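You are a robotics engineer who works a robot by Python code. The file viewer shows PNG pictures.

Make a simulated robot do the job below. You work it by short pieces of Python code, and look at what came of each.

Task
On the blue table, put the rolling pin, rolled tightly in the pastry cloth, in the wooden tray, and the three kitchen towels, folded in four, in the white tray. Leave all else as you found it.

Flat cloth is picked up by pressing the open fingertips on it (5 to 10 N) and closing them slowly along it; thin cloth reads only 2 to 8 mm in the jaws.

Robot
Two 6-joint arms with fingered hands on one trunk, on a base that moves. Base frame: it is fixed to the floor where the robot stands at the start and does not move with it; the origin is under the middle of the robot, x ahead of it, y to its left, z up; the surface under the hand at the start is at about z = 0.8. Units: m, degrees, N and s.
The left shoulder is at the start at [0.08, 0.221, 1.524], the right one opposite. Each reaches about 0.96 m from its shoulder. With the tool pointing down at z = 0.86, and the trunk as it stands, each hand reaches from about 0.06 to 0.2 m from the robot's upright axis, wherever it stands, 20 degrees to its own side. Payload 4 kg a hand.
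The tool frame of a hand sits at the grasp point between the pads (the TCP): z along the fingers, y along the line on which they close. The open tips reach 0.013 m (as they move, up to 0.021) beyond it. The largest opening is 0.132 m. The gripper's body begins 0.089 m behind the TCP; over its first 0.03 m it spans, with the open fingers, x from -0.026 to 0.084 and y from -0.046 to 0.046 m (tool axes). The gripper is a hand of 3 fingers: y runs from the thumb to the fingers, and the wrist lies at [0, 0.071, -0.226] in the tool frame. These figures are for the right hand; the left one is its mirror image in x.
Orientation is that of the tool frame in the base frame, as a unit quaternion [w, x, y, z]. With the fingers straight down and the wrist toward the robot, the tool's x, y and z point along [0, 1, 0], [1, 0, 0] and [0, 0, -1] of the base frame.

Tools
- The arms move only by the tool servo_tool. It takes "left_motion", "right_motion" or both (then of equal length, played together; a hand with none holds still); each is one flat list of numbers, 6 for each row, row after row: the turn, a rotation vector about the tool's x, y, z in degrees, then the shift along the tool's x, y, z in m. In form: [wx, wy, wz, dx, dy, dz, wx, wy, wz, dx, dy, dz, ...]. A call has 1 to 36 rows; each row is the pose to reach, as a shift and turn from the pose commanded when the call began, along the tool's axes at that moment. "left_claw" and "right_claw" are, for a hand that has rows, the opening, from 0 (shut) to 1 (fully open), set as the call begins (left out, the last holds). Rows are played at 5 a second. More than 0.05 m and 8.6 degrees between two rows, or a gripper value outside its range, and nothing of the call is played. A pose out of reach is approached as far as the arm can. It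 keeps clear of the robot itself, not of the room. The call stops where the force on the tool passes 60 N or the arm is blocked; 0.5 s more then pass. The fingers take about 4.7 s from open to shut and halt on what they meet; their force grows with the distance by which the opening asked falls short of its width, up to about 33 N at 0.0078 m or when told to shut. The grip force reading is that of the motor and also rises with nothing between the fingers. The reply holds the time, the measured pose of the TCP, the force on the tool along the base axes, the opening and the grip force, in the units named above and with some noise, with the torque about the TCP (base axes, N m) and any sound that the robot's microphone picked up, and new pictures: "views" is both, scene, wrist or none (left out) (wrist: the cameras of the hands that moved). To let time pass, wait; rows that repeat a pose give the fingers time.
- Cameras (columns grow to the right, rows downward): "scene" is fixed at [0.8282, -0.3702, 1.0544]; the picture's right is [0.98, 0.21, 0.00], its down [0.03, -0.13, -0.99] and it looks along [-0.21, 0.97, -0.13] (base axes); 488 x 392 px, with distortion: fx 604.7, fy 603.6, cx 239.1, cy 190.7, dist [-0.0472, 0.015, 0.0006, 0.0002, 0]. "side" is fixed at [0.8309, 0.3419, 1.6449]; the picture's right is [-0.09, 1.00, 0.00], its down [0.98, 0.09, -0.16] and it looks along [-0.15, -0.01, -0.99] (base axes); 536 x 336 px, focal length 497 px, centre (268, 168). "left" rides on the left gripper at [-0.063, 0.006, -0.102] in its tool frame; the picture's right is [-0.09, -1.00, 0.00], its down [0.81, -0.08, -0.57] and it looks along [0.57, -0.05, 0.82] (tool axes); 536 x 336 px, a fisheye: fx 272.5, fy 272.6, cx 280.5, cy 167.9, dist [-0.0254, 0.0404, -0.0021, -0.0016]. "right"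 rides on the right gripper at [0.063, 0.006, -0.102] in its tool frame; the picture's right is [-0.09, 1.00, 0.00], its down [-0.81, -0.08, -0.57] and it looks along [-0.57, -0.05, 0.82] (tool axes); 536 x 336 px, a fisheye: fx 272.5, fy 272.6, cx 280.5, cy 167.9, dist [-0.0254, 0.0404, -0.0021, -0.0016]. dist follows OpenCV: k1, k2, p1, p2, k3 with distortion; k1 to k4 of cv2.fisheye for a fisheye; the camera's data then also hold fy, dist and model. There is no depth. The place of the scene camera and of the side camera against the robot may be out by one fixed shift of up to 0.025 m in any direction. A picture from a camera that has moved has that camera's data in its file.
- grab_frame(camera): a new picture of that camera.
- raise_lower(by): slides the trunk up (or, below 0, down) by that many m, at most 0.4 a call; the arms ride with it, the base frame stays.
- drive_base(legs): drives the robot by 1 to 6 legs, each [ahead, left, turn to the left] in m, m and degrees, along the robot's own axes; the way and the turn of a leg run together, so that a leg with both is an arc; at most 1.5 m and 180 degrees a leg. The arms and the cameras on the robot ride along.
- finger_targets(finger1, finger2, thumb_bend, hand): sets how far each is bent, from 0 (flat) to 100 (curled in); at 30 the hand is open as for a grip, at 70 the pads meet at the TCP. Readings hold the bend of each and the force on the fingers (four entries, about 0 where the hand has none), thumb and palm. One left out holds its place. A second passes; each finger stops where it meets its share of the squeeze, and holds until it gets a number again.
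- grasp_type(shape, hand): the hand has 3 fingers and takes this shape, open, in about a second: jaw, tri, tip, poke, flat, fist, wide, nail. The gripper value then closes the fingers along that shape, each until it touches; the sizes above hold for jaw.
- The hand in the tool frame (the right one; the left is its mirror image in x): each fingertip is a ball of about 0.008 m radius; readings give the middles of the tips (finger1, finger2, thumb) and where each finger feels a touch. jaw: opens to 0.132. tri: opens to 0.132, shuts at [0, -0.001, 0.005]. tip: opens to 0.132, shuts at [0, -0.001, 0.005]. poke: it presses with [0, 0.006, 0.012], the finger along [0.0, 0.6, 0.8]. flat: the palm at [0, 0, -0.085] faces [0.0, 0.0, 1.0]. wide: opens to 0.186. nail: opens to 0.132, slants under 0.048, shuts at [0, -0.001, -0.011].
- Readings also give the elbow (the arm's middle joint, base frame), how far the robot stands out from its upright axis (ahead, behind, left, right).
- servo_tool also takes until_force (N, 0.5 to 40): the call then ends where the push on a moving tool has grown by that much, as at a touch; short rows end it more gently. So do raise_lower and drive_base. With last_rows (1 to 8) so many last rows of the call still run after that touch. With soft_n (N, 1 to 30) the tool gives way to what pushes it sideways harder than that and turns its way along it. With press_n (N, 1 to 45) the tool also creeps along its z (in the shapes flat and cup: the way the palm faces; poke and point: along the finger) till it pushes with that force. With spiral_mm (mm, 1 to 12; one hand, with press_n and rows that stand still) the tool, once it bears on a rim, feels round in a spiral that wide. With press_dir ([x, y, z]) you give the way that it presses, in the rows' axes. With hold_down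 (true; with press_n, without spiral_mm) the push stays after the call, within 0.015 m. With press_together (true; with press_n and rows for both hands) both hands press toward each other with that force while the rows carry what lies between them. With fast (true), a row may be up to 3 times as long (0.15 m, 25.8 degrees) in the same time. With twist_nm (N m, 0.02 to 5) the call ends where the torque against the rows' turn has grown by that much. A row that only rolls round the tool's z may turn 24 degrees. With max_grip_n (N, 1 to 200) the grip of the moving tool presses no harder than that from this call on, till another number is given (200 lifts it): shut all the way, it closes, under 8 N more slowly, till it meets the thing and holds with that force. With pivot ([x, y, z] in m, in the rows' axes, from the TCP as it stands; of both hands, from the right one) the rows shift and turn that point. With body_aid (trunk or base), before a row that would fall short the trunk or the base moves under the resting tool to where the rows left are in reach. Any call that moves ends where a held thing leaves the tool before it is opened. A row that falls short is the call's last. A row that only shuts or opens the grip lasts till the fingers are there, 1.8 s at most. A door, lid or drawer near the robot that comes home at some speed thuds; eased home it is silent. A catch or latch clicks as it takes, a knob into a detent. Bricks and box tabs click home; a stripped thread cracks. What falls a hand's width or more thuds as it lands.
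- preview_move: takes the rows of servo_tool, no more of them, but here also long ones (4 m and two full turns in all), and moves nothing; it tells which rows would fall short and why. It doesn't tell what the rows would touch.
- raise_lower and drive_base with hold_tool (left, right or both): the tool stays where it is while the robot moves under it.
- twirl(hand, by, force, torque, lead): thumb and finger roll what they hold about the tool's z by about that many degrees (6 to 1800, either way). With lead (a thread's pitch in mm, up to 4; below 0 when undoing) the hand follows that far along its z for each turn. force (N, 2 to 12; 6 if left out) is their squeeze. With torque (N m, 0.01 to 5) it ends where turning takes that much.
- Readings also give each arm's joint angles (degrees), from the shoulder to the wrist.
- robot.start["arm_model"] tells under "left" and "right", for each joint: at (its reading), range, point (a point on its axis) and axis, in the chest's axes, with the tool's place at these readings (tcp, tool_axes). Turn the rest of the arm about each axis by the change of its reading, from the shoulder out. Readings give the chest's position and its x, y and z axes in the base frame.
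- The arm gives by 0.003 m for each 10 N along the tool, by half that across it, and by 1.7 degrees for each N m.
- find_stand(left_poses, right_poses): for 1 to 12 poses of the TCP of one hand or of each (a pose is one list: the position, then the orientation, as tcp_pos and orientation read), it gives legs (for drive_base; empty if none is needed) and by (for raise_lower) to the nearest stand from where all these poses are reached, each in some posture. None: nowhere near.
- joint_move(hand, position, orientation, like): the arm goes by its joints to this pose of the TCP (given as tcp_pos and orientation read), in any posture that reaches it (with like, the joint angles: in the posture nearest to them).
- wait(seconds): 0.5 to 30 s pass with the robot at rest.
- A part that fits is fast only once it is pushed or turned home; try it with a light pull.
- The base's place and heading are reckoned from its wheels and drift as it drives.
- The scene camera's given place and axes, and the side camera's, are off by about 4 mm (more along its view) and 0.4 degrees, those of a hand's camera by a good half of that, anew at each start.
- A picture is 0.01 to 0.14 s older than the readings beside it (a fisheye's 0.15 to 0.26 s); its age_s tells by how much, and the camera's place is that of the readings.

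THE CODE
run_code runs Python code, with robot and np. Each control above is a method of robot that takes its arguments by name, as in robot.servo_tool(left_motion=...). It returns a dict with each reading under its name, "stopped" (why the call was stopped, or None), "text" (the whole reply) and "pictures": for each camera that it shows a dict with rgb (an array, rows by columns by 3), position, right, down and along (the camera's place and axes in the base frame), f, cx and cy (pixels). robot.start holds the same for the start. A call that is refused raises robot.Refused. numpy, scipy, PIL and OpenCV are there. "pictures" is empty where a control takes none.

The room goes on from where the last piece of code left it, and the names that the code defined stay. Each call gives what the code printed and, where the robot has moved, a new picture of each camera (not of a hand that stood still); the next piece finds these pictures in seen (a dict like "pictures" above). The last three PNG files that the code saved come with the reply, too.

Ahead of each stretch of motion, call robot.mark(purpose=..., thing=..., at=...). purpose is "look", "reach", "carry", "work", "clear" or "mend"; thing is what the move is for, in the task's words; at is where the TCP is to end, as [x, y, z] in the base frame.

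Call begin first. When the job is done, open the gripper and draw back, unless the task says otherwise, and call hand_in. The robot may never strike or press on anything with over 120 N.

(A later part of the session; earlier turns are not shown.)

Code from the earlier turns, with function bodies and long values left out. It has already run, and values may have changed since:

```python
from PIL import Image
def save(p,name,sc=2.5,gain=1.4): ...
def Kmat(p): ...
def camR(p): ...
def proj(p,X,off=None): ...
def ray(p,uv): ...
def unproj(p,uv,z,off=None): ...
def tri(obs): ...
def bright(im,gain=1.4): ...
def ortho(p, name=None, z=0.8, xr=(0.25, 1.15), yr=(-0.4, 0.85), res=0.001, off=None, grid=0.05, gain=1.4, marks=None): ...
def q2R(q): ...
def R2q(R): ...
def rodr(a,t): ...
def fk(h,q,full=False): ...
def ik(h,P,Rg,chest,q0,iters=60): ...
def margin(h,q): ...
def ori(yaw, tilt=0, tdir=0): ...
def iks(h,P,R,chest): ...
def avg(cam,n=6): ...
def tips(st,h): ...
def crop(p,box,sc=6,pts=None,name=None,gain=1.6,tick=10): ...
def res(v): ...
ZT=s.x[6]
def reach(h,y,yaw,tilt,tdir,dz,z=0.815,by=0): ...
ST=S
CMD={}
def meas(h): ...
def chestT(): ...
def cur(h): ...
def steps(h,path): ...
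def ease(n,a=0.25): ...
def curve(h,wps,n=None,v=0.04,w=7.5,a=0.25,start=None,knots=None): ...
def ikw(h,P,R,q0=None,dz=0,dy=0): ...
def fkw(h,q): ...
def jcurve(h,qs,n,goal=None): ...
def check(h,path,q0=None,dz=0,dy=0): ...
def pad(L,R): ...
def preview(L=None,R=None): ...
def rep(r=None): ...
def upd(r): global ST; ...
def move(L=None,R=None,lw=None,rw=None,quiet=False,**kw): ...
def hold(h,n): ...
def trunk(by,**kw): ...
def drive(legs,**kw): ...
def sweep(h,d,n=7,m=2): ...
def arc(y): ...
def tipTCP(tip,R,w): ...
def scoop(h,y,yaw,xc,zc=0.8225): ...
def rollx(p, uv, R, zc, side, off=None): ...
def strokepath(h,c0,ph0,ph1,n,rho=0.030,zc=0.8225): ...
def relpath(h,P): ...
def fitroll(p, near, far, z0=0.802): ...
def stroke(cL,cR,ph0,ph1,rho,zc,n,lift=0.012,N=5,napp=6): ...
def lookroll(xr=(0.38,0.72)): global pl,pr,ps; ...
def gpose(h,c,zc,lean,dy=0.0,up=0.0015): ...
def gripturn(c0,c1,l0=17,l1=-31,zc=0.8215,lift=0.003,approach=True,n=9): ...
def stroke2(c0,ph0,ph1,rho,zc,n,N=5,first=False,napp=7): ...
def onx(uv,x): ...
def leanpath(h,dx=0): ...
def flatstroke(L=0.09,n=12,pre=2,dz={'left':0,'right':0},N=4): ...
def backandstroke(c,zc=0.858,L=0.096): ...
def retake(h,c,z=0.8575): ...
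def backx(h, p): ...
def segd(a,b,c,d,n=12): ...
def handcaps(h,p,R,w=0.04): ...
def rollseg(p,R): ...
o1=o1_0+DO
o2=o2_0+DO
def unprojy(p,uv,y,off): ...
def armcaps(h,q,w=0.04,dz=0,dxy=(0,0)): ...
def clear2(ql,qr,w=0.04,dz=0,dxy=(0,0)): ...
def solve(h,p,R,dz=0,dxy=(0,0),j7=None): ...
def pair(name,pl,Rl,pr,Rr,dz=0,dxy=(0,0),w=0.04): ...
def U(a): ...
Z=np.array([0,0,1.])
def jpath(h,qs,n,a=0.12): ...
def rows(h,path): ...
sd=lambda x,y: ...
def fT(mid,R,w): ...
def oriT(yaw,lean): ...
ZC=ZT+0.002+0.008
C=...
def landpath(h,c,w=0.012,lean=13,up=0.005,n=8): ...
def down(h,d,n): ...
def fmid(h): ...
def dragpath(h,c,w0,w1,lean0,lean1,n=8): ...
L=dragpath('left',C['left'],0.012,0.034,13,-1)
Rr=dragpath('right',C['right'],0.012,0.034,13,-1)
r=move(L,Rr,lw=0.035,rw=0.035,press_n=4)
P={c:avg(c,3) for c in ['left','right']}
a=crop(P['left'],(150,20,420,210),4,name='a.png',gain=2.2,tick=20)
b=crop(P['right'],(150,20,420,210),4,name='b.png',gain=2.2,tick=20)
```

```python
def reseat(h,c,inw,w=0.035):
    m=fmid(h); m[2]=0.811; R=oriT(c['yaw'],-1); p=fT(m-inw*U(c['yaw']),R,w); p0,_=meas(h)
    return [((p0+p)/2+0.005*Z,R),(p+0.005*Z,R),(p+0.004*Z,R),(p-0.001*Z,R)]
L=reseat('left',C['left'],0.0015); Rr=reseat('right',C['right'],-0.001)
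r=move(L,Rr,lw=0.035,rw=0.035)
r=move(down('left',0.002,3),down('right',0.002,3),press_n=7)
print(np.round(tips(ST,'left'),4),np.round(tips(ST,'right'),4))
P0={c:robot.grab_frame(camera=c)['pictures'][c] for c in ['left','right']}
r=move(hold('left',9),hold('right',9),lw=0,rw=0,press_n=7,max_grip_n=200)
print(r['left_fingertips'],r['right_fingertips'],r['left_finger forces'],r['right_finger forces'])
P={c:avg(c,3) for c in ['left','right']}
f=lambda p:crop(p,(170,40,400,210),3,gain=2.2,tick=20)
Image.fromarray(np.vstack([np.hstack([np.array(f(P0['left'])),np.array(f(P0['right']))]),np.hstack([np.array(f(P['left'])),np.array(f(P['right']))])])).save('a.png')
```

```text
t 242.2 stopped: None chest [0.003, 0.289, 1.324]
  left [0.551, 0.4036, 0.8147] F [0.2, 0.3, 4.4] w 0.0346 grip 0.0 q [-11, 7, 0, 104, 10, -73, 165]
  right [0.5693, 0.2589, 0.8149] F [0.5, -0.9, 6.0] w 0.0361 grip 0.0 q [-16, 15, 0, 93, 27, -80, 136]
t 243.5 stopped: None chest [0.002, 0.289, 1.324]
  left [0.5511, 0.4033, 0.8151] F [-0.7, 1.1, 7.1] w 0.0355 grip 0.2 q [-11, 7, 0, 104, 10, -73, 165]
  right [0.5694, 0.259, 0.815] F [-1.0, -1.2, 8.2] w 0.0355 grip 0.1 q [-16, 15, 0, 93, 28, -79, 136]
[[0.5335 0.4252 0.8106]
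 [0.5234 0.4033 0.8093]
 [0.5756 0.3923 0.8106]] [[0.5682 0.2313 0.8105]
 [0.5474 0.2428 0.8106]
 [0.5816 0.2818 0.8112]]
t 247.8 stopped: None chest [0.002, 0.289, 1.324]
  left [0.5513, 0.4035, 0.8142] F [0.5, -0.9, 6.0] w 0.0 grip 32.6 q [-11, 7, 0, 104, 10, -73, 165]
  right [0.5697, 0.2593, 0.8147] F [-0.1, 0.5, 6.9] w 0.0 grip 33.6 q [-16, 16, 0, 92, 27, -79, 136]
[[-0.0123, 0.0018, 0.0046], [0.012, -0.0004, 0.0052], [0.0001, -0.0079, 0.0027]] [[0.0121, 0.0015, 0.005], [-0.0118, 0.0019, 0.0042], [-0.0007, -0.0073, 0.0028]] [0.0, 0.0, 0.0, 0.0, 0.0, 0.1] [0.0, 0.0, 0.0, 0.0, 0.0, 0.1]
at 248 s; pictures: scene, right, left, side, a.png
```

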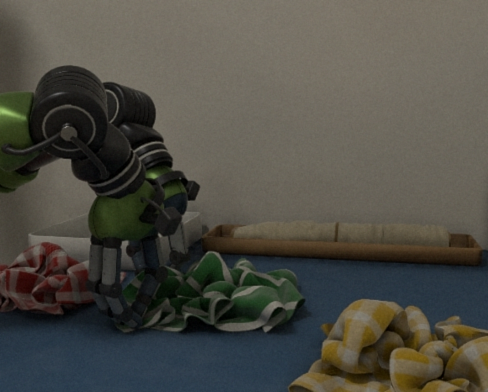

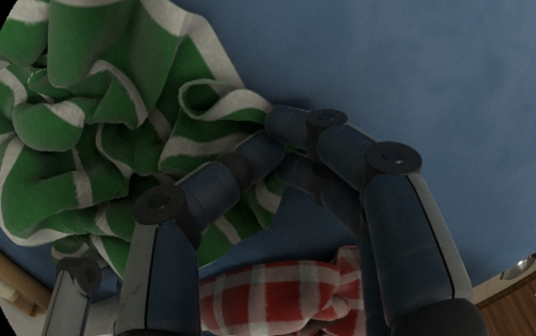

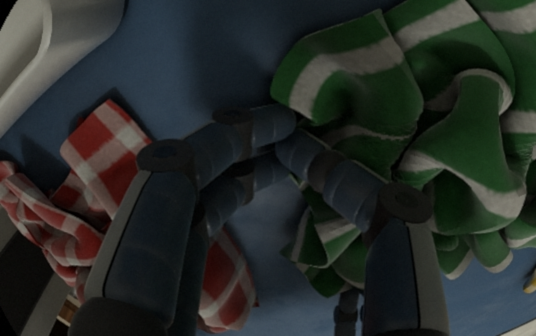

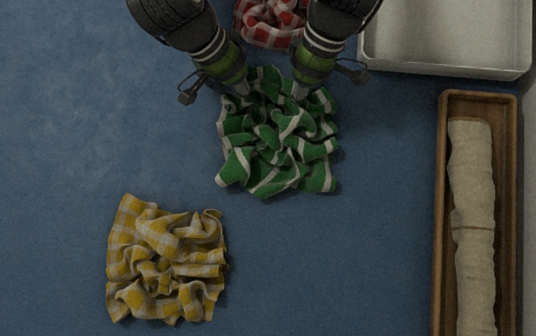

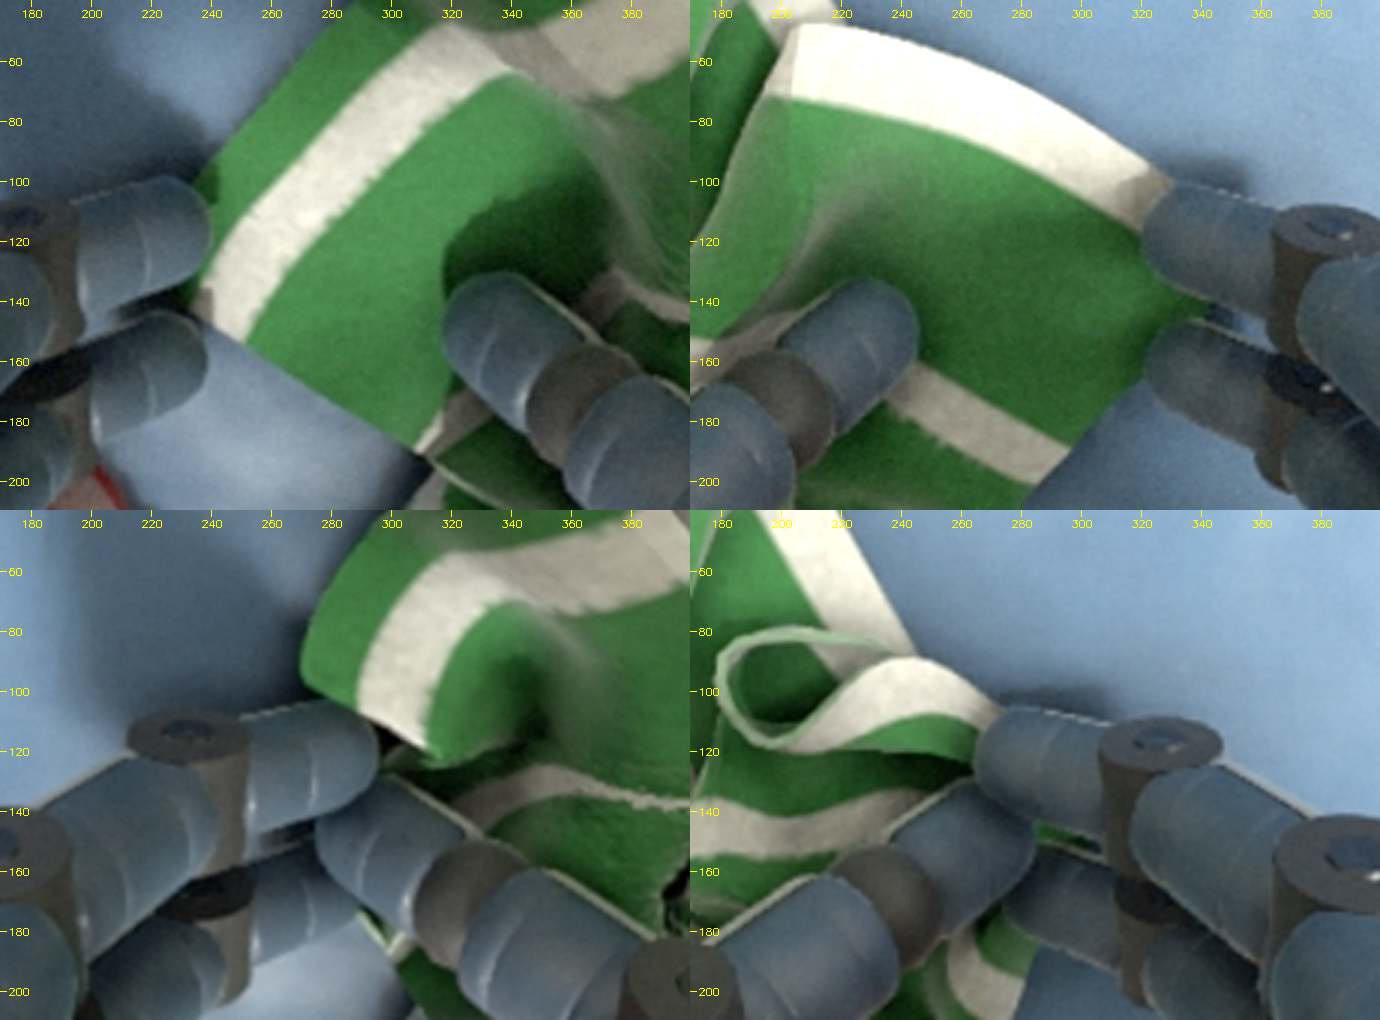

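```python
CMD.clear()
def up(h,d,n=4):
    p,R=cur(h); d=np.array(d,float); return [(p+d*u,R) for u in ease(n,0.25)]
robot.mark(purpose='work',thing='green kitchen towel',at=[0.551,0.403,0.84])
r=move(up('left',0.025*Z),up('right',0.025*Z))
P={c:avg(c,3) for c in ['left','right','scene']}
f=lambda p:np.array(crop(p,(150,0,420,230),3,gain=2.2,tick=20))
Image.fromarray(np.hstack([f(P['left']),f(P['right'])])).save('a.png')
crop(P['scene'],(60,235,320,365),4,name='b.png',gain=2.2,tick=10)
```

```text
t 249.2 stopped: None chest [0.004, 0.289, 1.324]
  left [0.5503, 0.4039, 0.8364] F [0.8, -0.4, 0.0] w 0.0 grip 33.2 q [-11, 8, 0, 107, 10, -77, 166]
  right [0.5694, 0.2585, 0.8366] F [0.2, -0.3, -0.5] w 0.0 grip 32.9 q [-16, 16, 0, 95, 27, -83, 138]
at 249 s; pictures: scene, right, left, side, a.png, b.png
```

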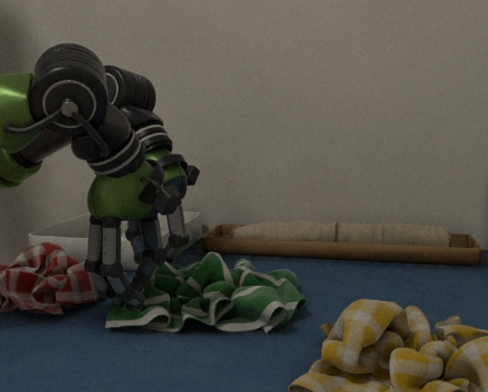

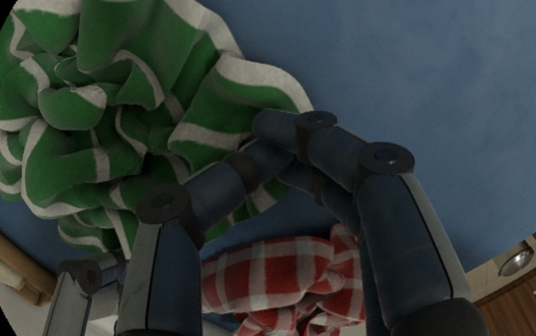

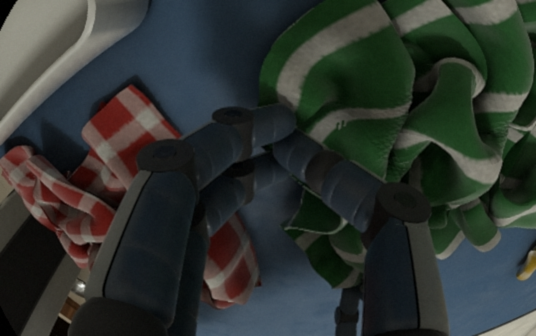

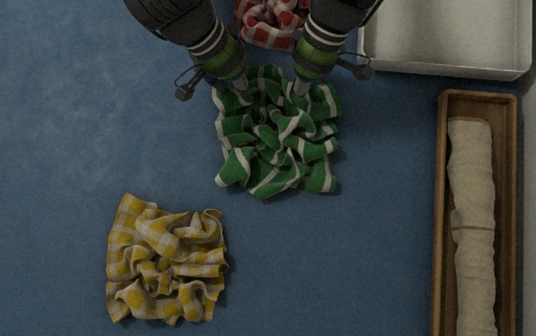

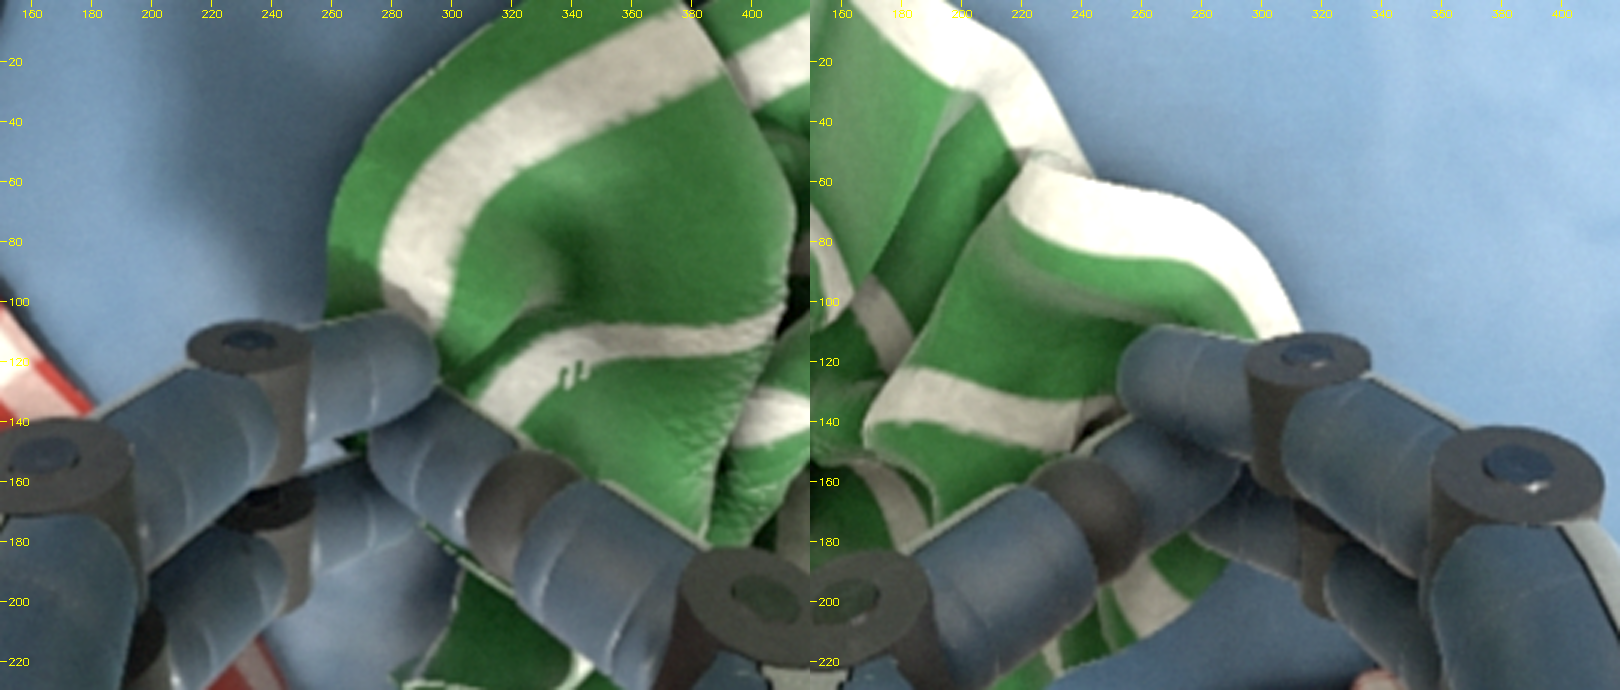

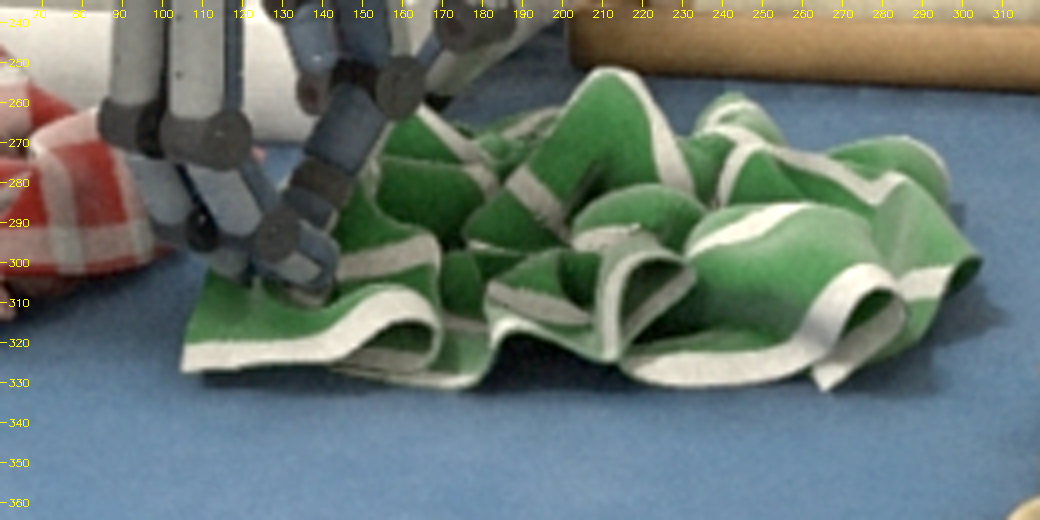

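```python
robot.mark(purpose='mend',thing='green kitchen towel',at=[0.545,0.41,0.85])
L=curve('left',[((0.553,0.405,0.856),oriT(150,10))],n=7); Rr=curve('right',[((0.570,0.262,0.856),oriT(-118,10))],n=7)
r=move(L,Rr,lw=0.042,rw=0.042)
P={c:avg(c,5) for c in ['left','right','scene','side']}
f=lambda p:np.array(crop(p,(150,0,420,230),3,gain=2.2,tick=20))
Image.fromarray(np.hstack([f(P['left']),f(P['right'])])).save('a.png')
a=ortho(P['left'],None,z=0.804,xr=(0.49,0.63),yr=(0.35,0.48),res=0.00025,grid=0.02,gain=2)
b=ortho(P['right'],None,z=0.804,xr=(0.51,0.65),yr=(0.21,0.34),res=0.00025,grid=0.02,gain=2)
Image.fromarray(np.hstack([b[:560,:520],a[:560,:520]])).save('b.png')
ortho(P['side'],'c.png',z=0.804,xr=(0.48,0.66),yr=(0.20,0.50),res=0.0003,off=o1,grid=0.02,gain=1.8)
```

```text
t 251.1 stopped: None chest [0.004, 0.289, 1.324]
  left [0.5525, 0.4057, 0.8531] F [1.5, -0.2, 0.5] w 0.0433 grip 0.1 q [-8, 2, 0, 113, 18, -69, 158]
  right [0.5702, 0.2615, 0.8527] F [-0.8, 0.1, -0.1] w 0.0412 grip 0.1 q [-12, 13, 0, 100, 36, -78, 134]
at 251 s; pictures: scene, right, left, side, a.png, b.png, c.png
```

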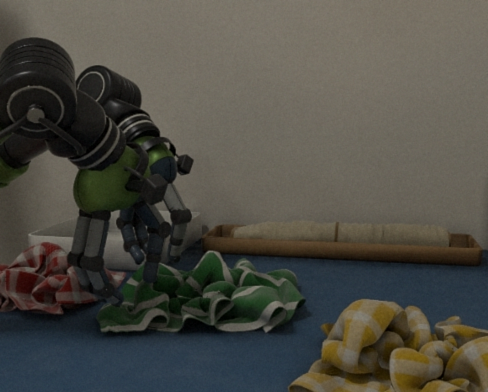

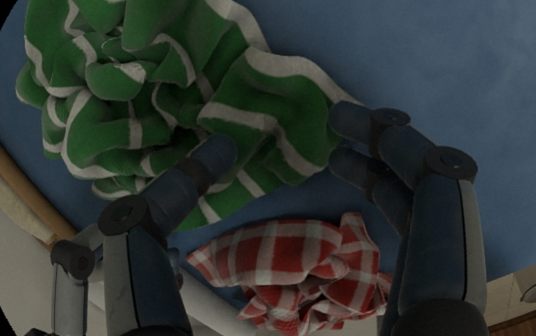

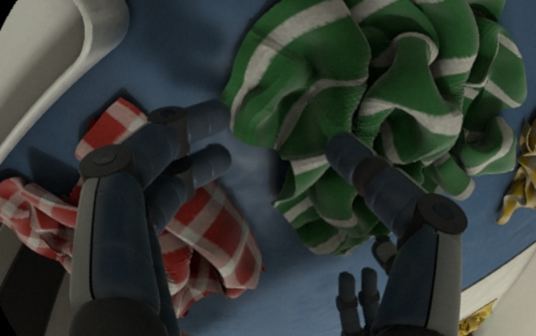

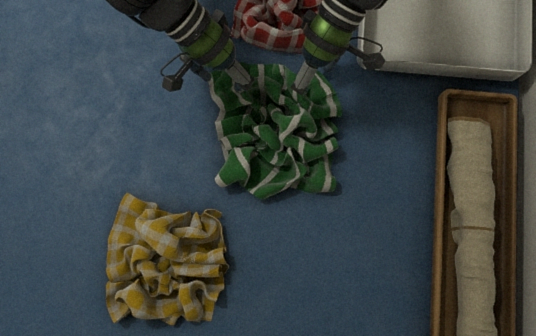

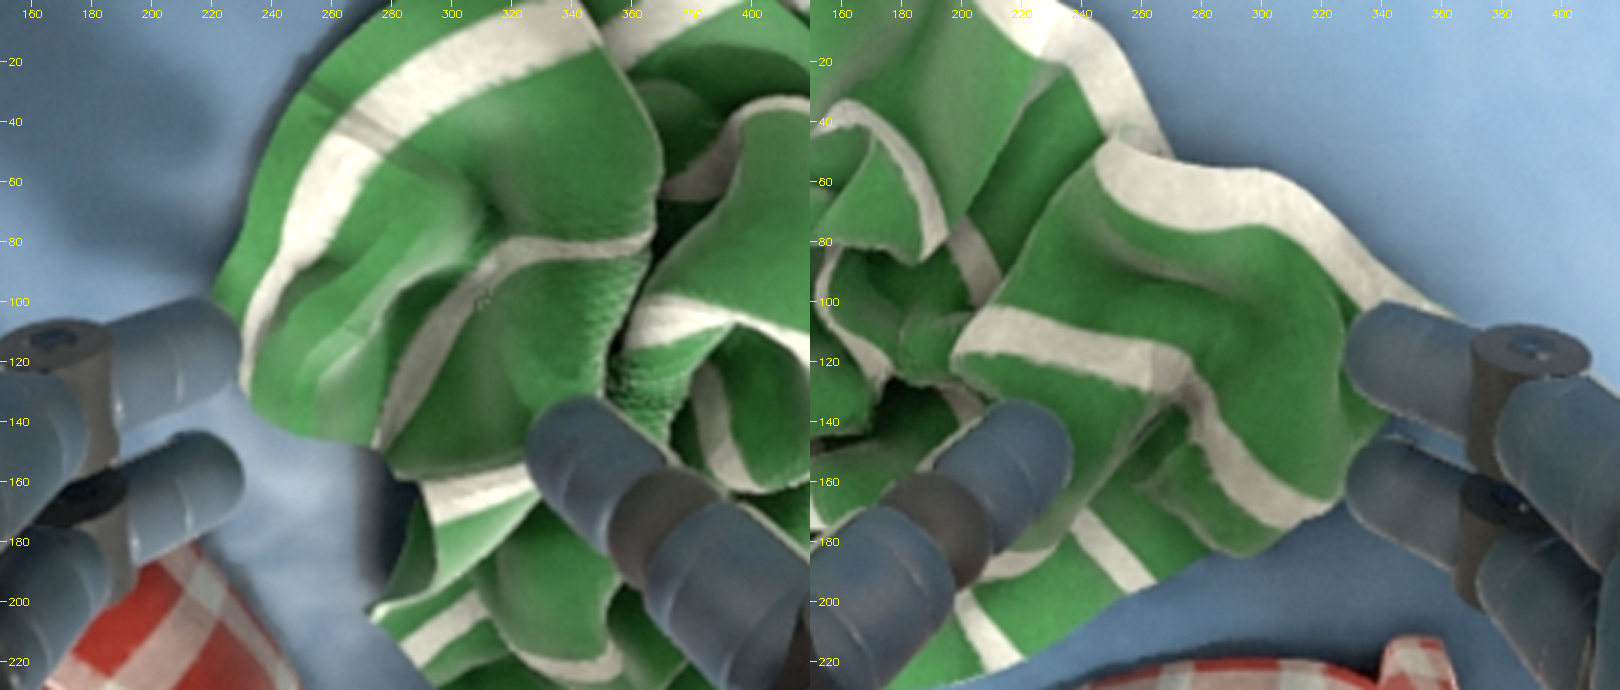

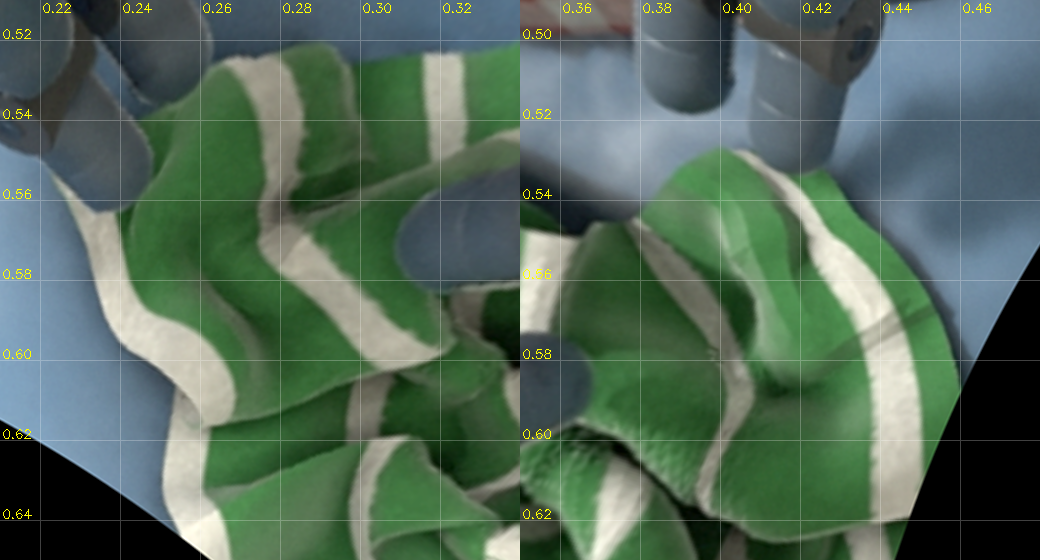

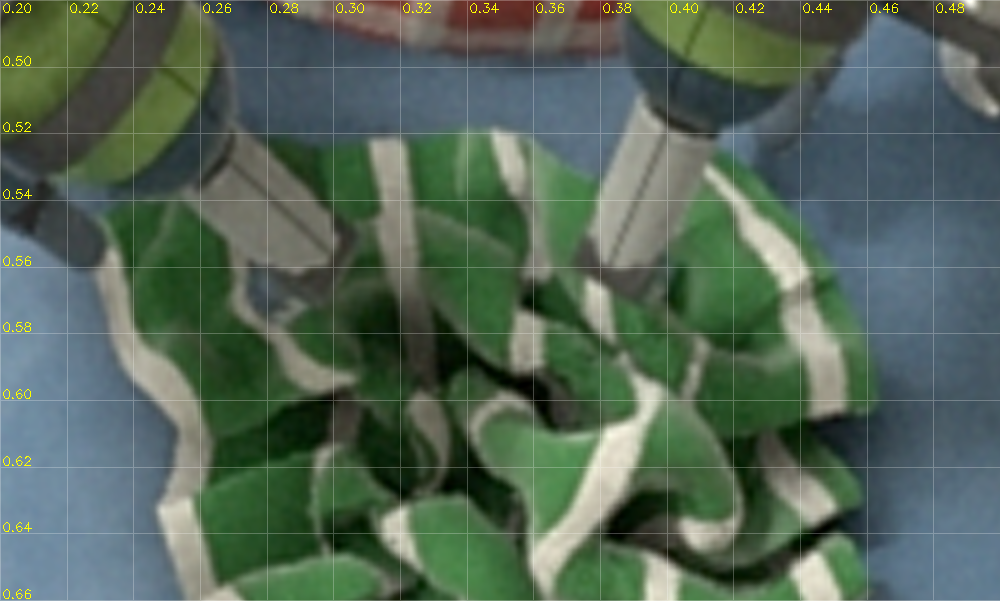

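```python
print(tri([(P['side'],proj(P['side'],[0.5455,0.230,0.804],o1)[0],o1),(P['scene'],(99,331),o2)]), unproj(P['scene'],(99,331.5),0.803,o2))
crop(P['scene'],(80,270,200,345),8,name='b.png',gain=2.4,tick=10)
ZC=0.8108
C={'left':dict(mid=np.array([0.546,0.4272,ZC]),yaw=127,d=0.008*U(180),w=0.031,lean=5),'right':dict(mid=np.array([0.556,0.2385,ZC]),yaw=-115,d=0.025*U(-115),w=0.041,lean=10)}
def contacts(c):
    R=oriT(c['yaw'],0); return [c['mid']+R@np.array(v) for v in ([0.012,0,0],[-0.012,0,0],[0,-c['w']-0.016,0])]
a=ortho(P['left'],None,z=0.804,xr=(0.49,0.63),yr=(0.35,0.48),res=0.00025,grid=0.02,gain=2,marks=contacts(C['left']))
b=ortho(P['right'],None,z=0.804,xr=(0.51,0.65),yr=(0.21,0.34),res=0.00025,grid=0.02,gain=2,marks=contacts(C['right']))
Image.fromarray(np.hstack([b[:560,:520],a[:560,:520]])).save('a.png')
```

```text
(array([0.54553747, 0.23003308, 0.80390597]), [np.float64(0.00011190249484984287), np.float64(0.00011190249484994023)]) [[0.54526684 0.23079191 0.803     ]]
at 251 s; pictures: b.png, a.png
```

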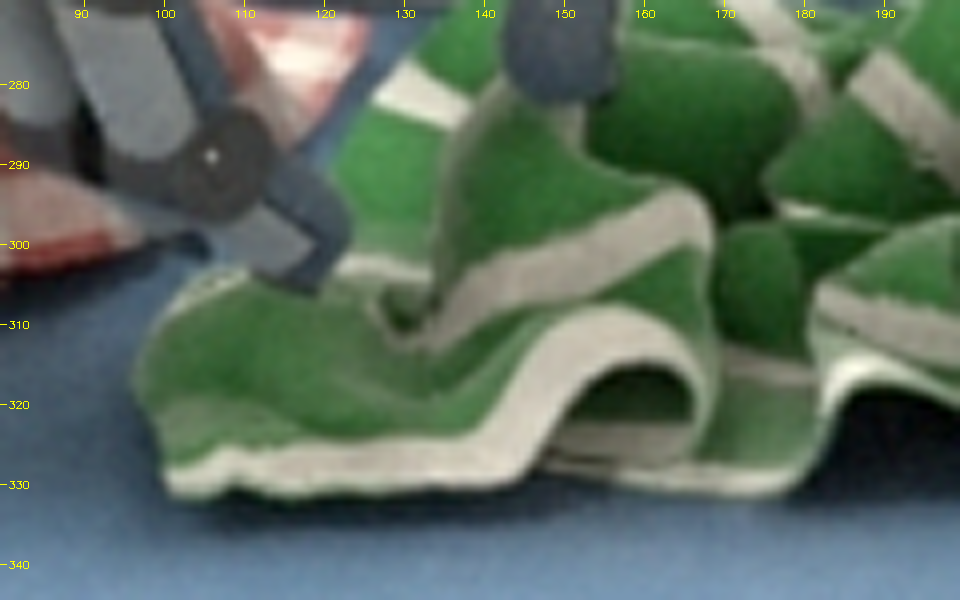

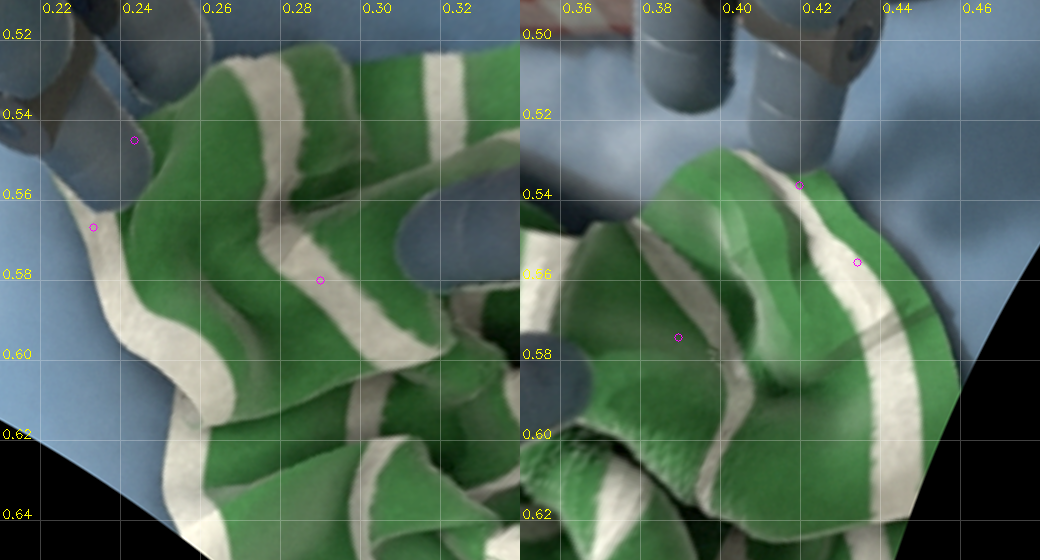

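```python
C['left']['mid']=np.array([0.549,0.428,ZC]); C['right']['mid']=np.array([0.5605,0.2415,ZC])
def landpath(h,c,n=6,up=0.0):
    R=oriT(c['yaw'],c['lean']); p=fT(c['mid'],R,c['w'])
    return curve(h,[(p+0.014*Z,R),(p+up*Z,R)],n=n)
def dragpath(h,c,lean1=-2,n=6):
    m0=c['mid'].copy(); m0[2]=fmid(h)[2]-0.001; u=ease(n,0.25); out=[]
    for i in range(n):
        s=np.clip((i+1-1)/(n-1),0,1); s=s*s*(3-2*s)
        R=oriT(c['yaw'],c['lean']+(lean1-c['lean'])*s); out.append((fT(m0+c['d']*u[i],R,c['w']),R))
    return out
def closepath(h,c,lean0=-2,lean1=-6,n=10):
    p,_=meas(h); m=int(np.ceil(c['w']/0.028/0.2))+1
    return [(p,oriT(c['yaw'],lean0+(lean1-lean0)*min(1,(i+1)/m)**2)) for i in range(n)]
robot.mark(purpose='mend',thing='green kitchen towel',at=[0.56,0.41,0.816])
L=landpath('left',C['left']); Rr=landpath('right',C['right'])
r=move(L,Rr,lw=C['left']['w'],rw=C['right']['w'])
T0={h:np.array(r[h+'_wrist_torque']) for h in ('left','right')}
r=move(dragpath('left',C['left']),dragpath('right',C['right']),press_n=5)
print(np.round(tips(ST,'left'),4),np.round(tips(ST,'right'),4),r['left_wrist_torque'],r['right_wrist_torque'],T0)
P={c:avg(c,3) for c in ['left','right']}
f=lambda p:np.array(crop(p,(150,0,420,230),3,gain=2.2,tick=20))
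Image.fromarray(np.hstack([f(P['left']),f(P['right'])])).save('a.png')
```

```text
t 252.7 stopped: None chest [0.002, 0.289, 1.324]
  left [0.5621, 0.4099, 0.8167] F [1.0, 1.7, 5.1] w 0.031 grip 0.0 q [-4, 8, 0, 101, 34, -78, 133]
  right [0.5714, 0.2651, 0.8196] F [-0.4, -0.3, 5.0] w 0.0414 grip 0.1 q [-12, 12, 0, 95, 39, -76, 128]
t 254.6 stopped: None chest [0.003, 0.289, 1.324]
  left [0.5551, 0.4098, 0.8156] F [1.3, 0.4, 5.5] w 0.0315 grip 0.0 q [-7, 10, 0, 100, 27, -83, 136]
  right [0.562, 0.2446, 0.816] F [0.5, 1.5, 5.5] w 0.0424 grip 0.0 q [-15, 15, 0, 94, 29, -83, 132]
[[0.5501 0.437  0.8104]
 [0.5313 0.4209 0.8119]
 [0.5692 0.3908 0.8103]] [[0.5602 0.2124 0.812 ]
 [0.5388 0.222  0.8115]
 [0.5747 0.2719 0.8106]] [-0.13, 0.04, 0.0] [0.01, -0.02, -0.01] {'left': array([-0.08,  0.19,  0.01]), 'right': array([-0.22,  0.05,  0.  ])}
at 255 s; pictures: scene, right, left, side, a.png
```

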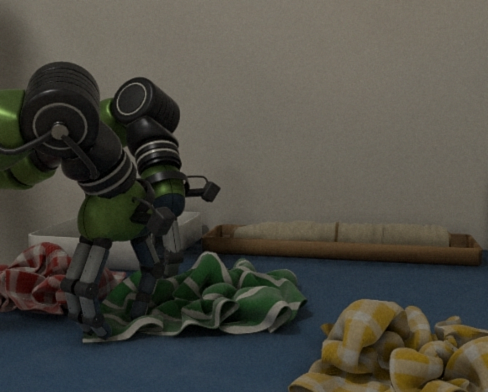

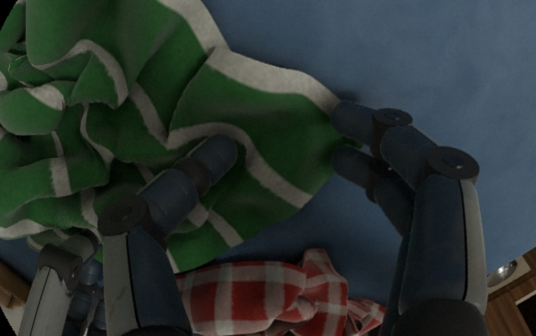

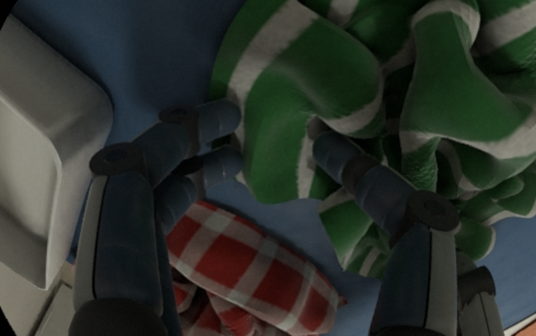

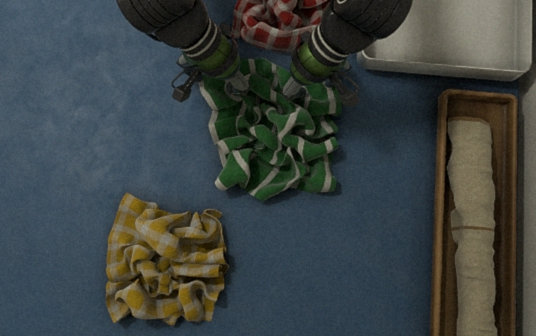

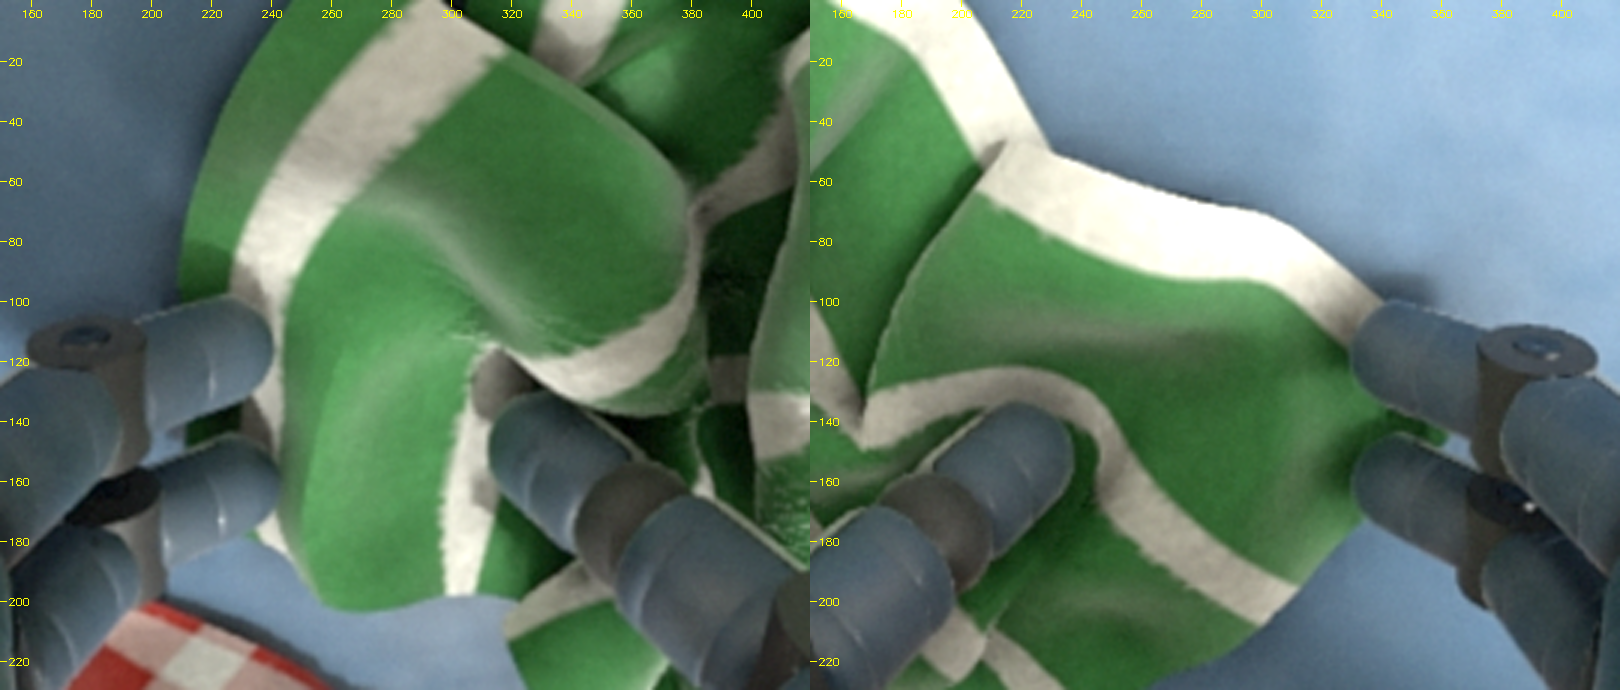

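```python
r=move(closepath('left',C['left'],-1.4,-4.5,9),closepath('right',C['right'],-1.1,-4.5,9),lw=0,rw=0,press_n=9)
print(r['left_fingertips'],r['right_fingertips'],r['left_finger forces'],r['right_finger forces'],r.get('left_touch'),r.get('right_touch'))
P0={c:avg(c,2) for c in ['left','right']}
CMD.clear()
pl,_=cur('left'); pr,_=cur('right')
robot.mark(purpose='work',thing='green kitchen towel',at=[0.56,0.43,0.89])
L=curve('left',[(pl+[0.006,0.012,0.075],ori(130,8,0))],n=5); Rr=curve('right',[(pr+[0.003,-0.012,0.075],ori(-120,8,0))],n=5)
r=move(L,Rr)
P={c:avg(c,3) for c in ['left','right','scene']}
f=lambda p:np.array(crop(p,(150,0,420,230),3,gain=2.2,tick=20))
Image.fromarray(np.vstack([np.hstack([f(P0['left']),f(P0['right'])]),np.hstack([f(P['left']),f(P['right'])])])).save('a.png')
crop(P['scene'],(40,180,320,365),4,name='b.png',gain=2.2,tick=20)
```

```text
t 257.2 stopped: None chest [0.002, 0.289, 1.324]
  left [0.5547, 0.4093, 0.8143] F [0.5, -0.2, 6.3] w 0.0 grip 32.8 q [-8, 11, 0, 99, 25, -84, 137]
  right [0.5623, 0.2449, 0.8156] F [0.2, 0.0, 9.4] w 0.0 grip 33.5 q [-16, 16, 0, 92, 26, -84, 134]
[[-0.012, 0.004, 0.0049], [0.0114, 0.0039, 0.0049], [-0.0006, -0.0053, 0.0017]] [[0.012, 0.0033, 0.0048], [-0.0122, 0.0065, 0.0055], [0.0002, -0.0097, 0.0036]] [0.0, 0.0, 0.0, 0.1, 0.1, 0.0] [0.0, 0.0, 0.0, 0.0, 0.1, 0.0] None None
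t 259.0 stopped: None chest [0.004, 0.289, 1.324]
  left [0.5609, 0.4214, 0.8864] F [1.1, 0.1, 0.2] w 0.0 grip 33.3 q [-5, 8, 0, 113, 26, -84, 139]
  right [0.5652, 0.2324, 0.886] F [0.4, 0.0, 0.6] w 0.0 grip 32.8 q [-14, 12, 0, 108, 26, -84, 138]
at 259 s; pictures: scene, right, left, side, a.png, b.png
```

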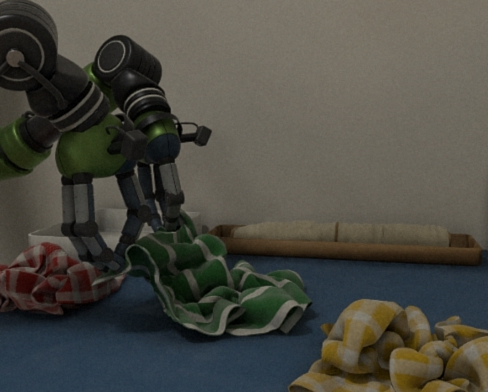

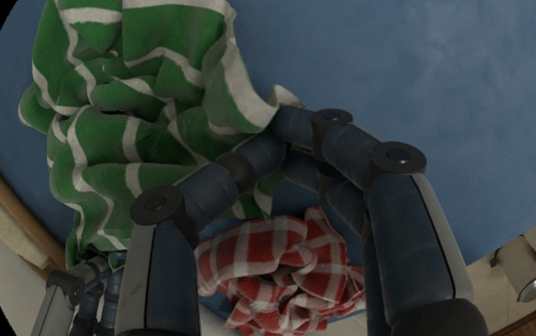

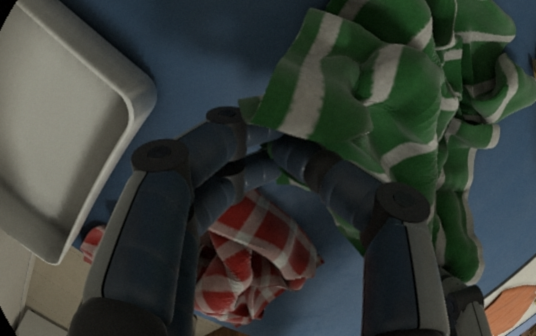

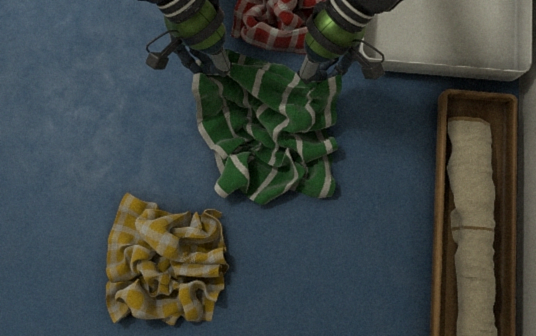

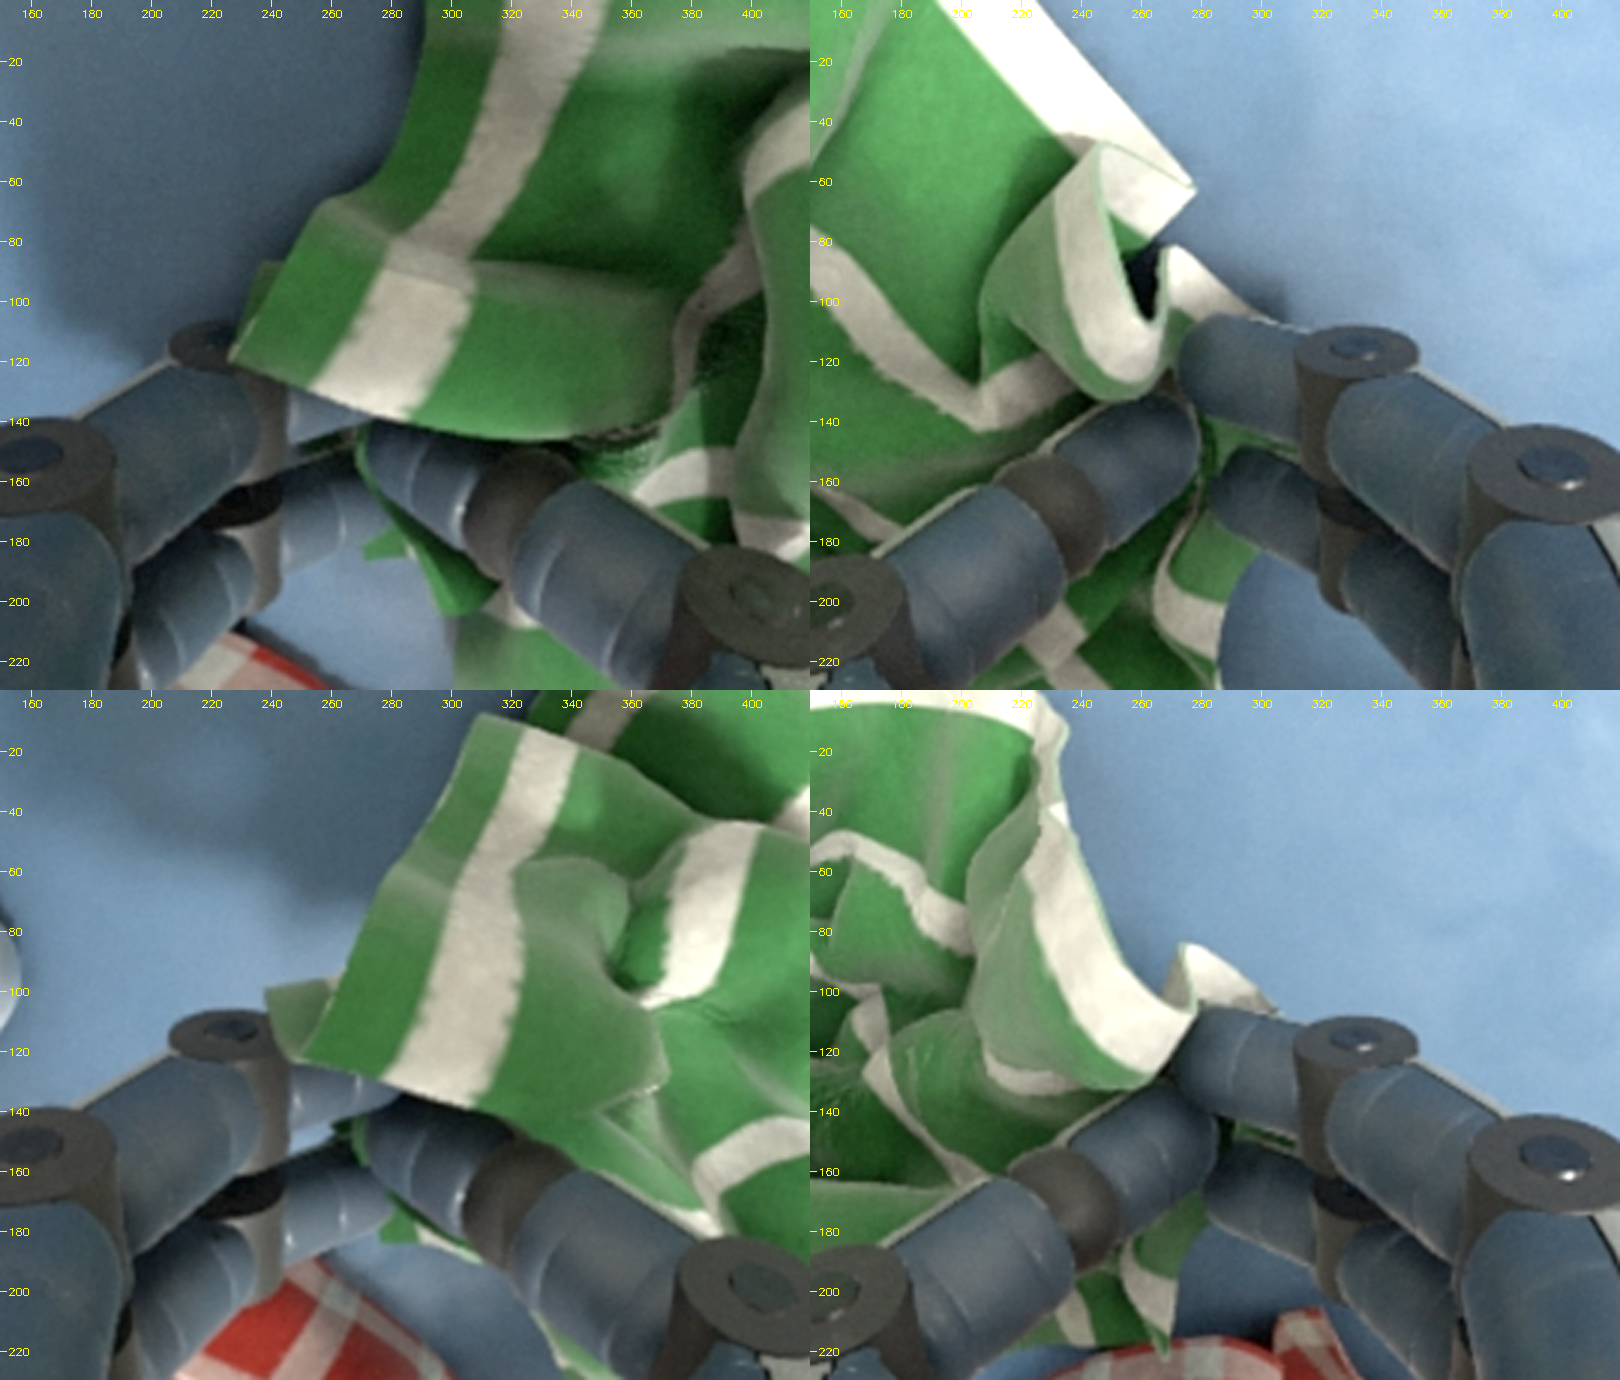

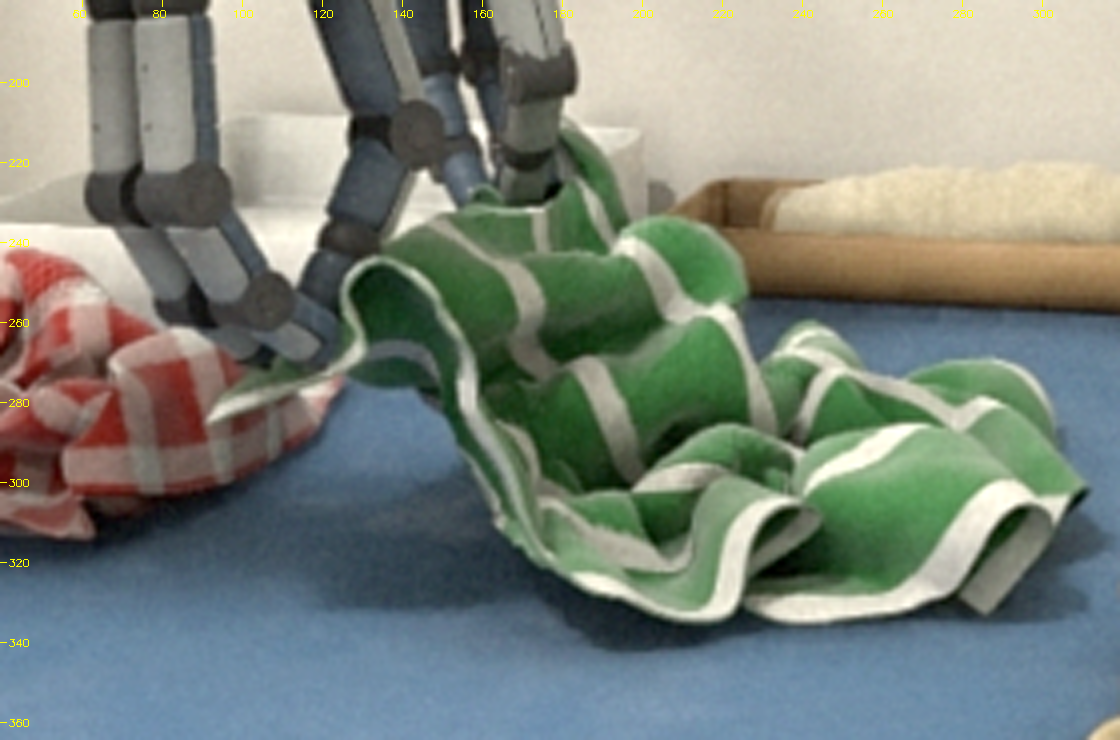

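```python
P={c:avg(c,6) for c in ['side']}
ortho(P['side'],'a.png',z=0.87,xr=(0.50,0.80),yr=(0.18,0.50),res=0.0003,off=o1,grid=0.02,gain=1.8,marks=[ST['left_tcp_pos'],ST['right_tcp_pos']])
```

```text
at 259 s; pictures: a.png
```

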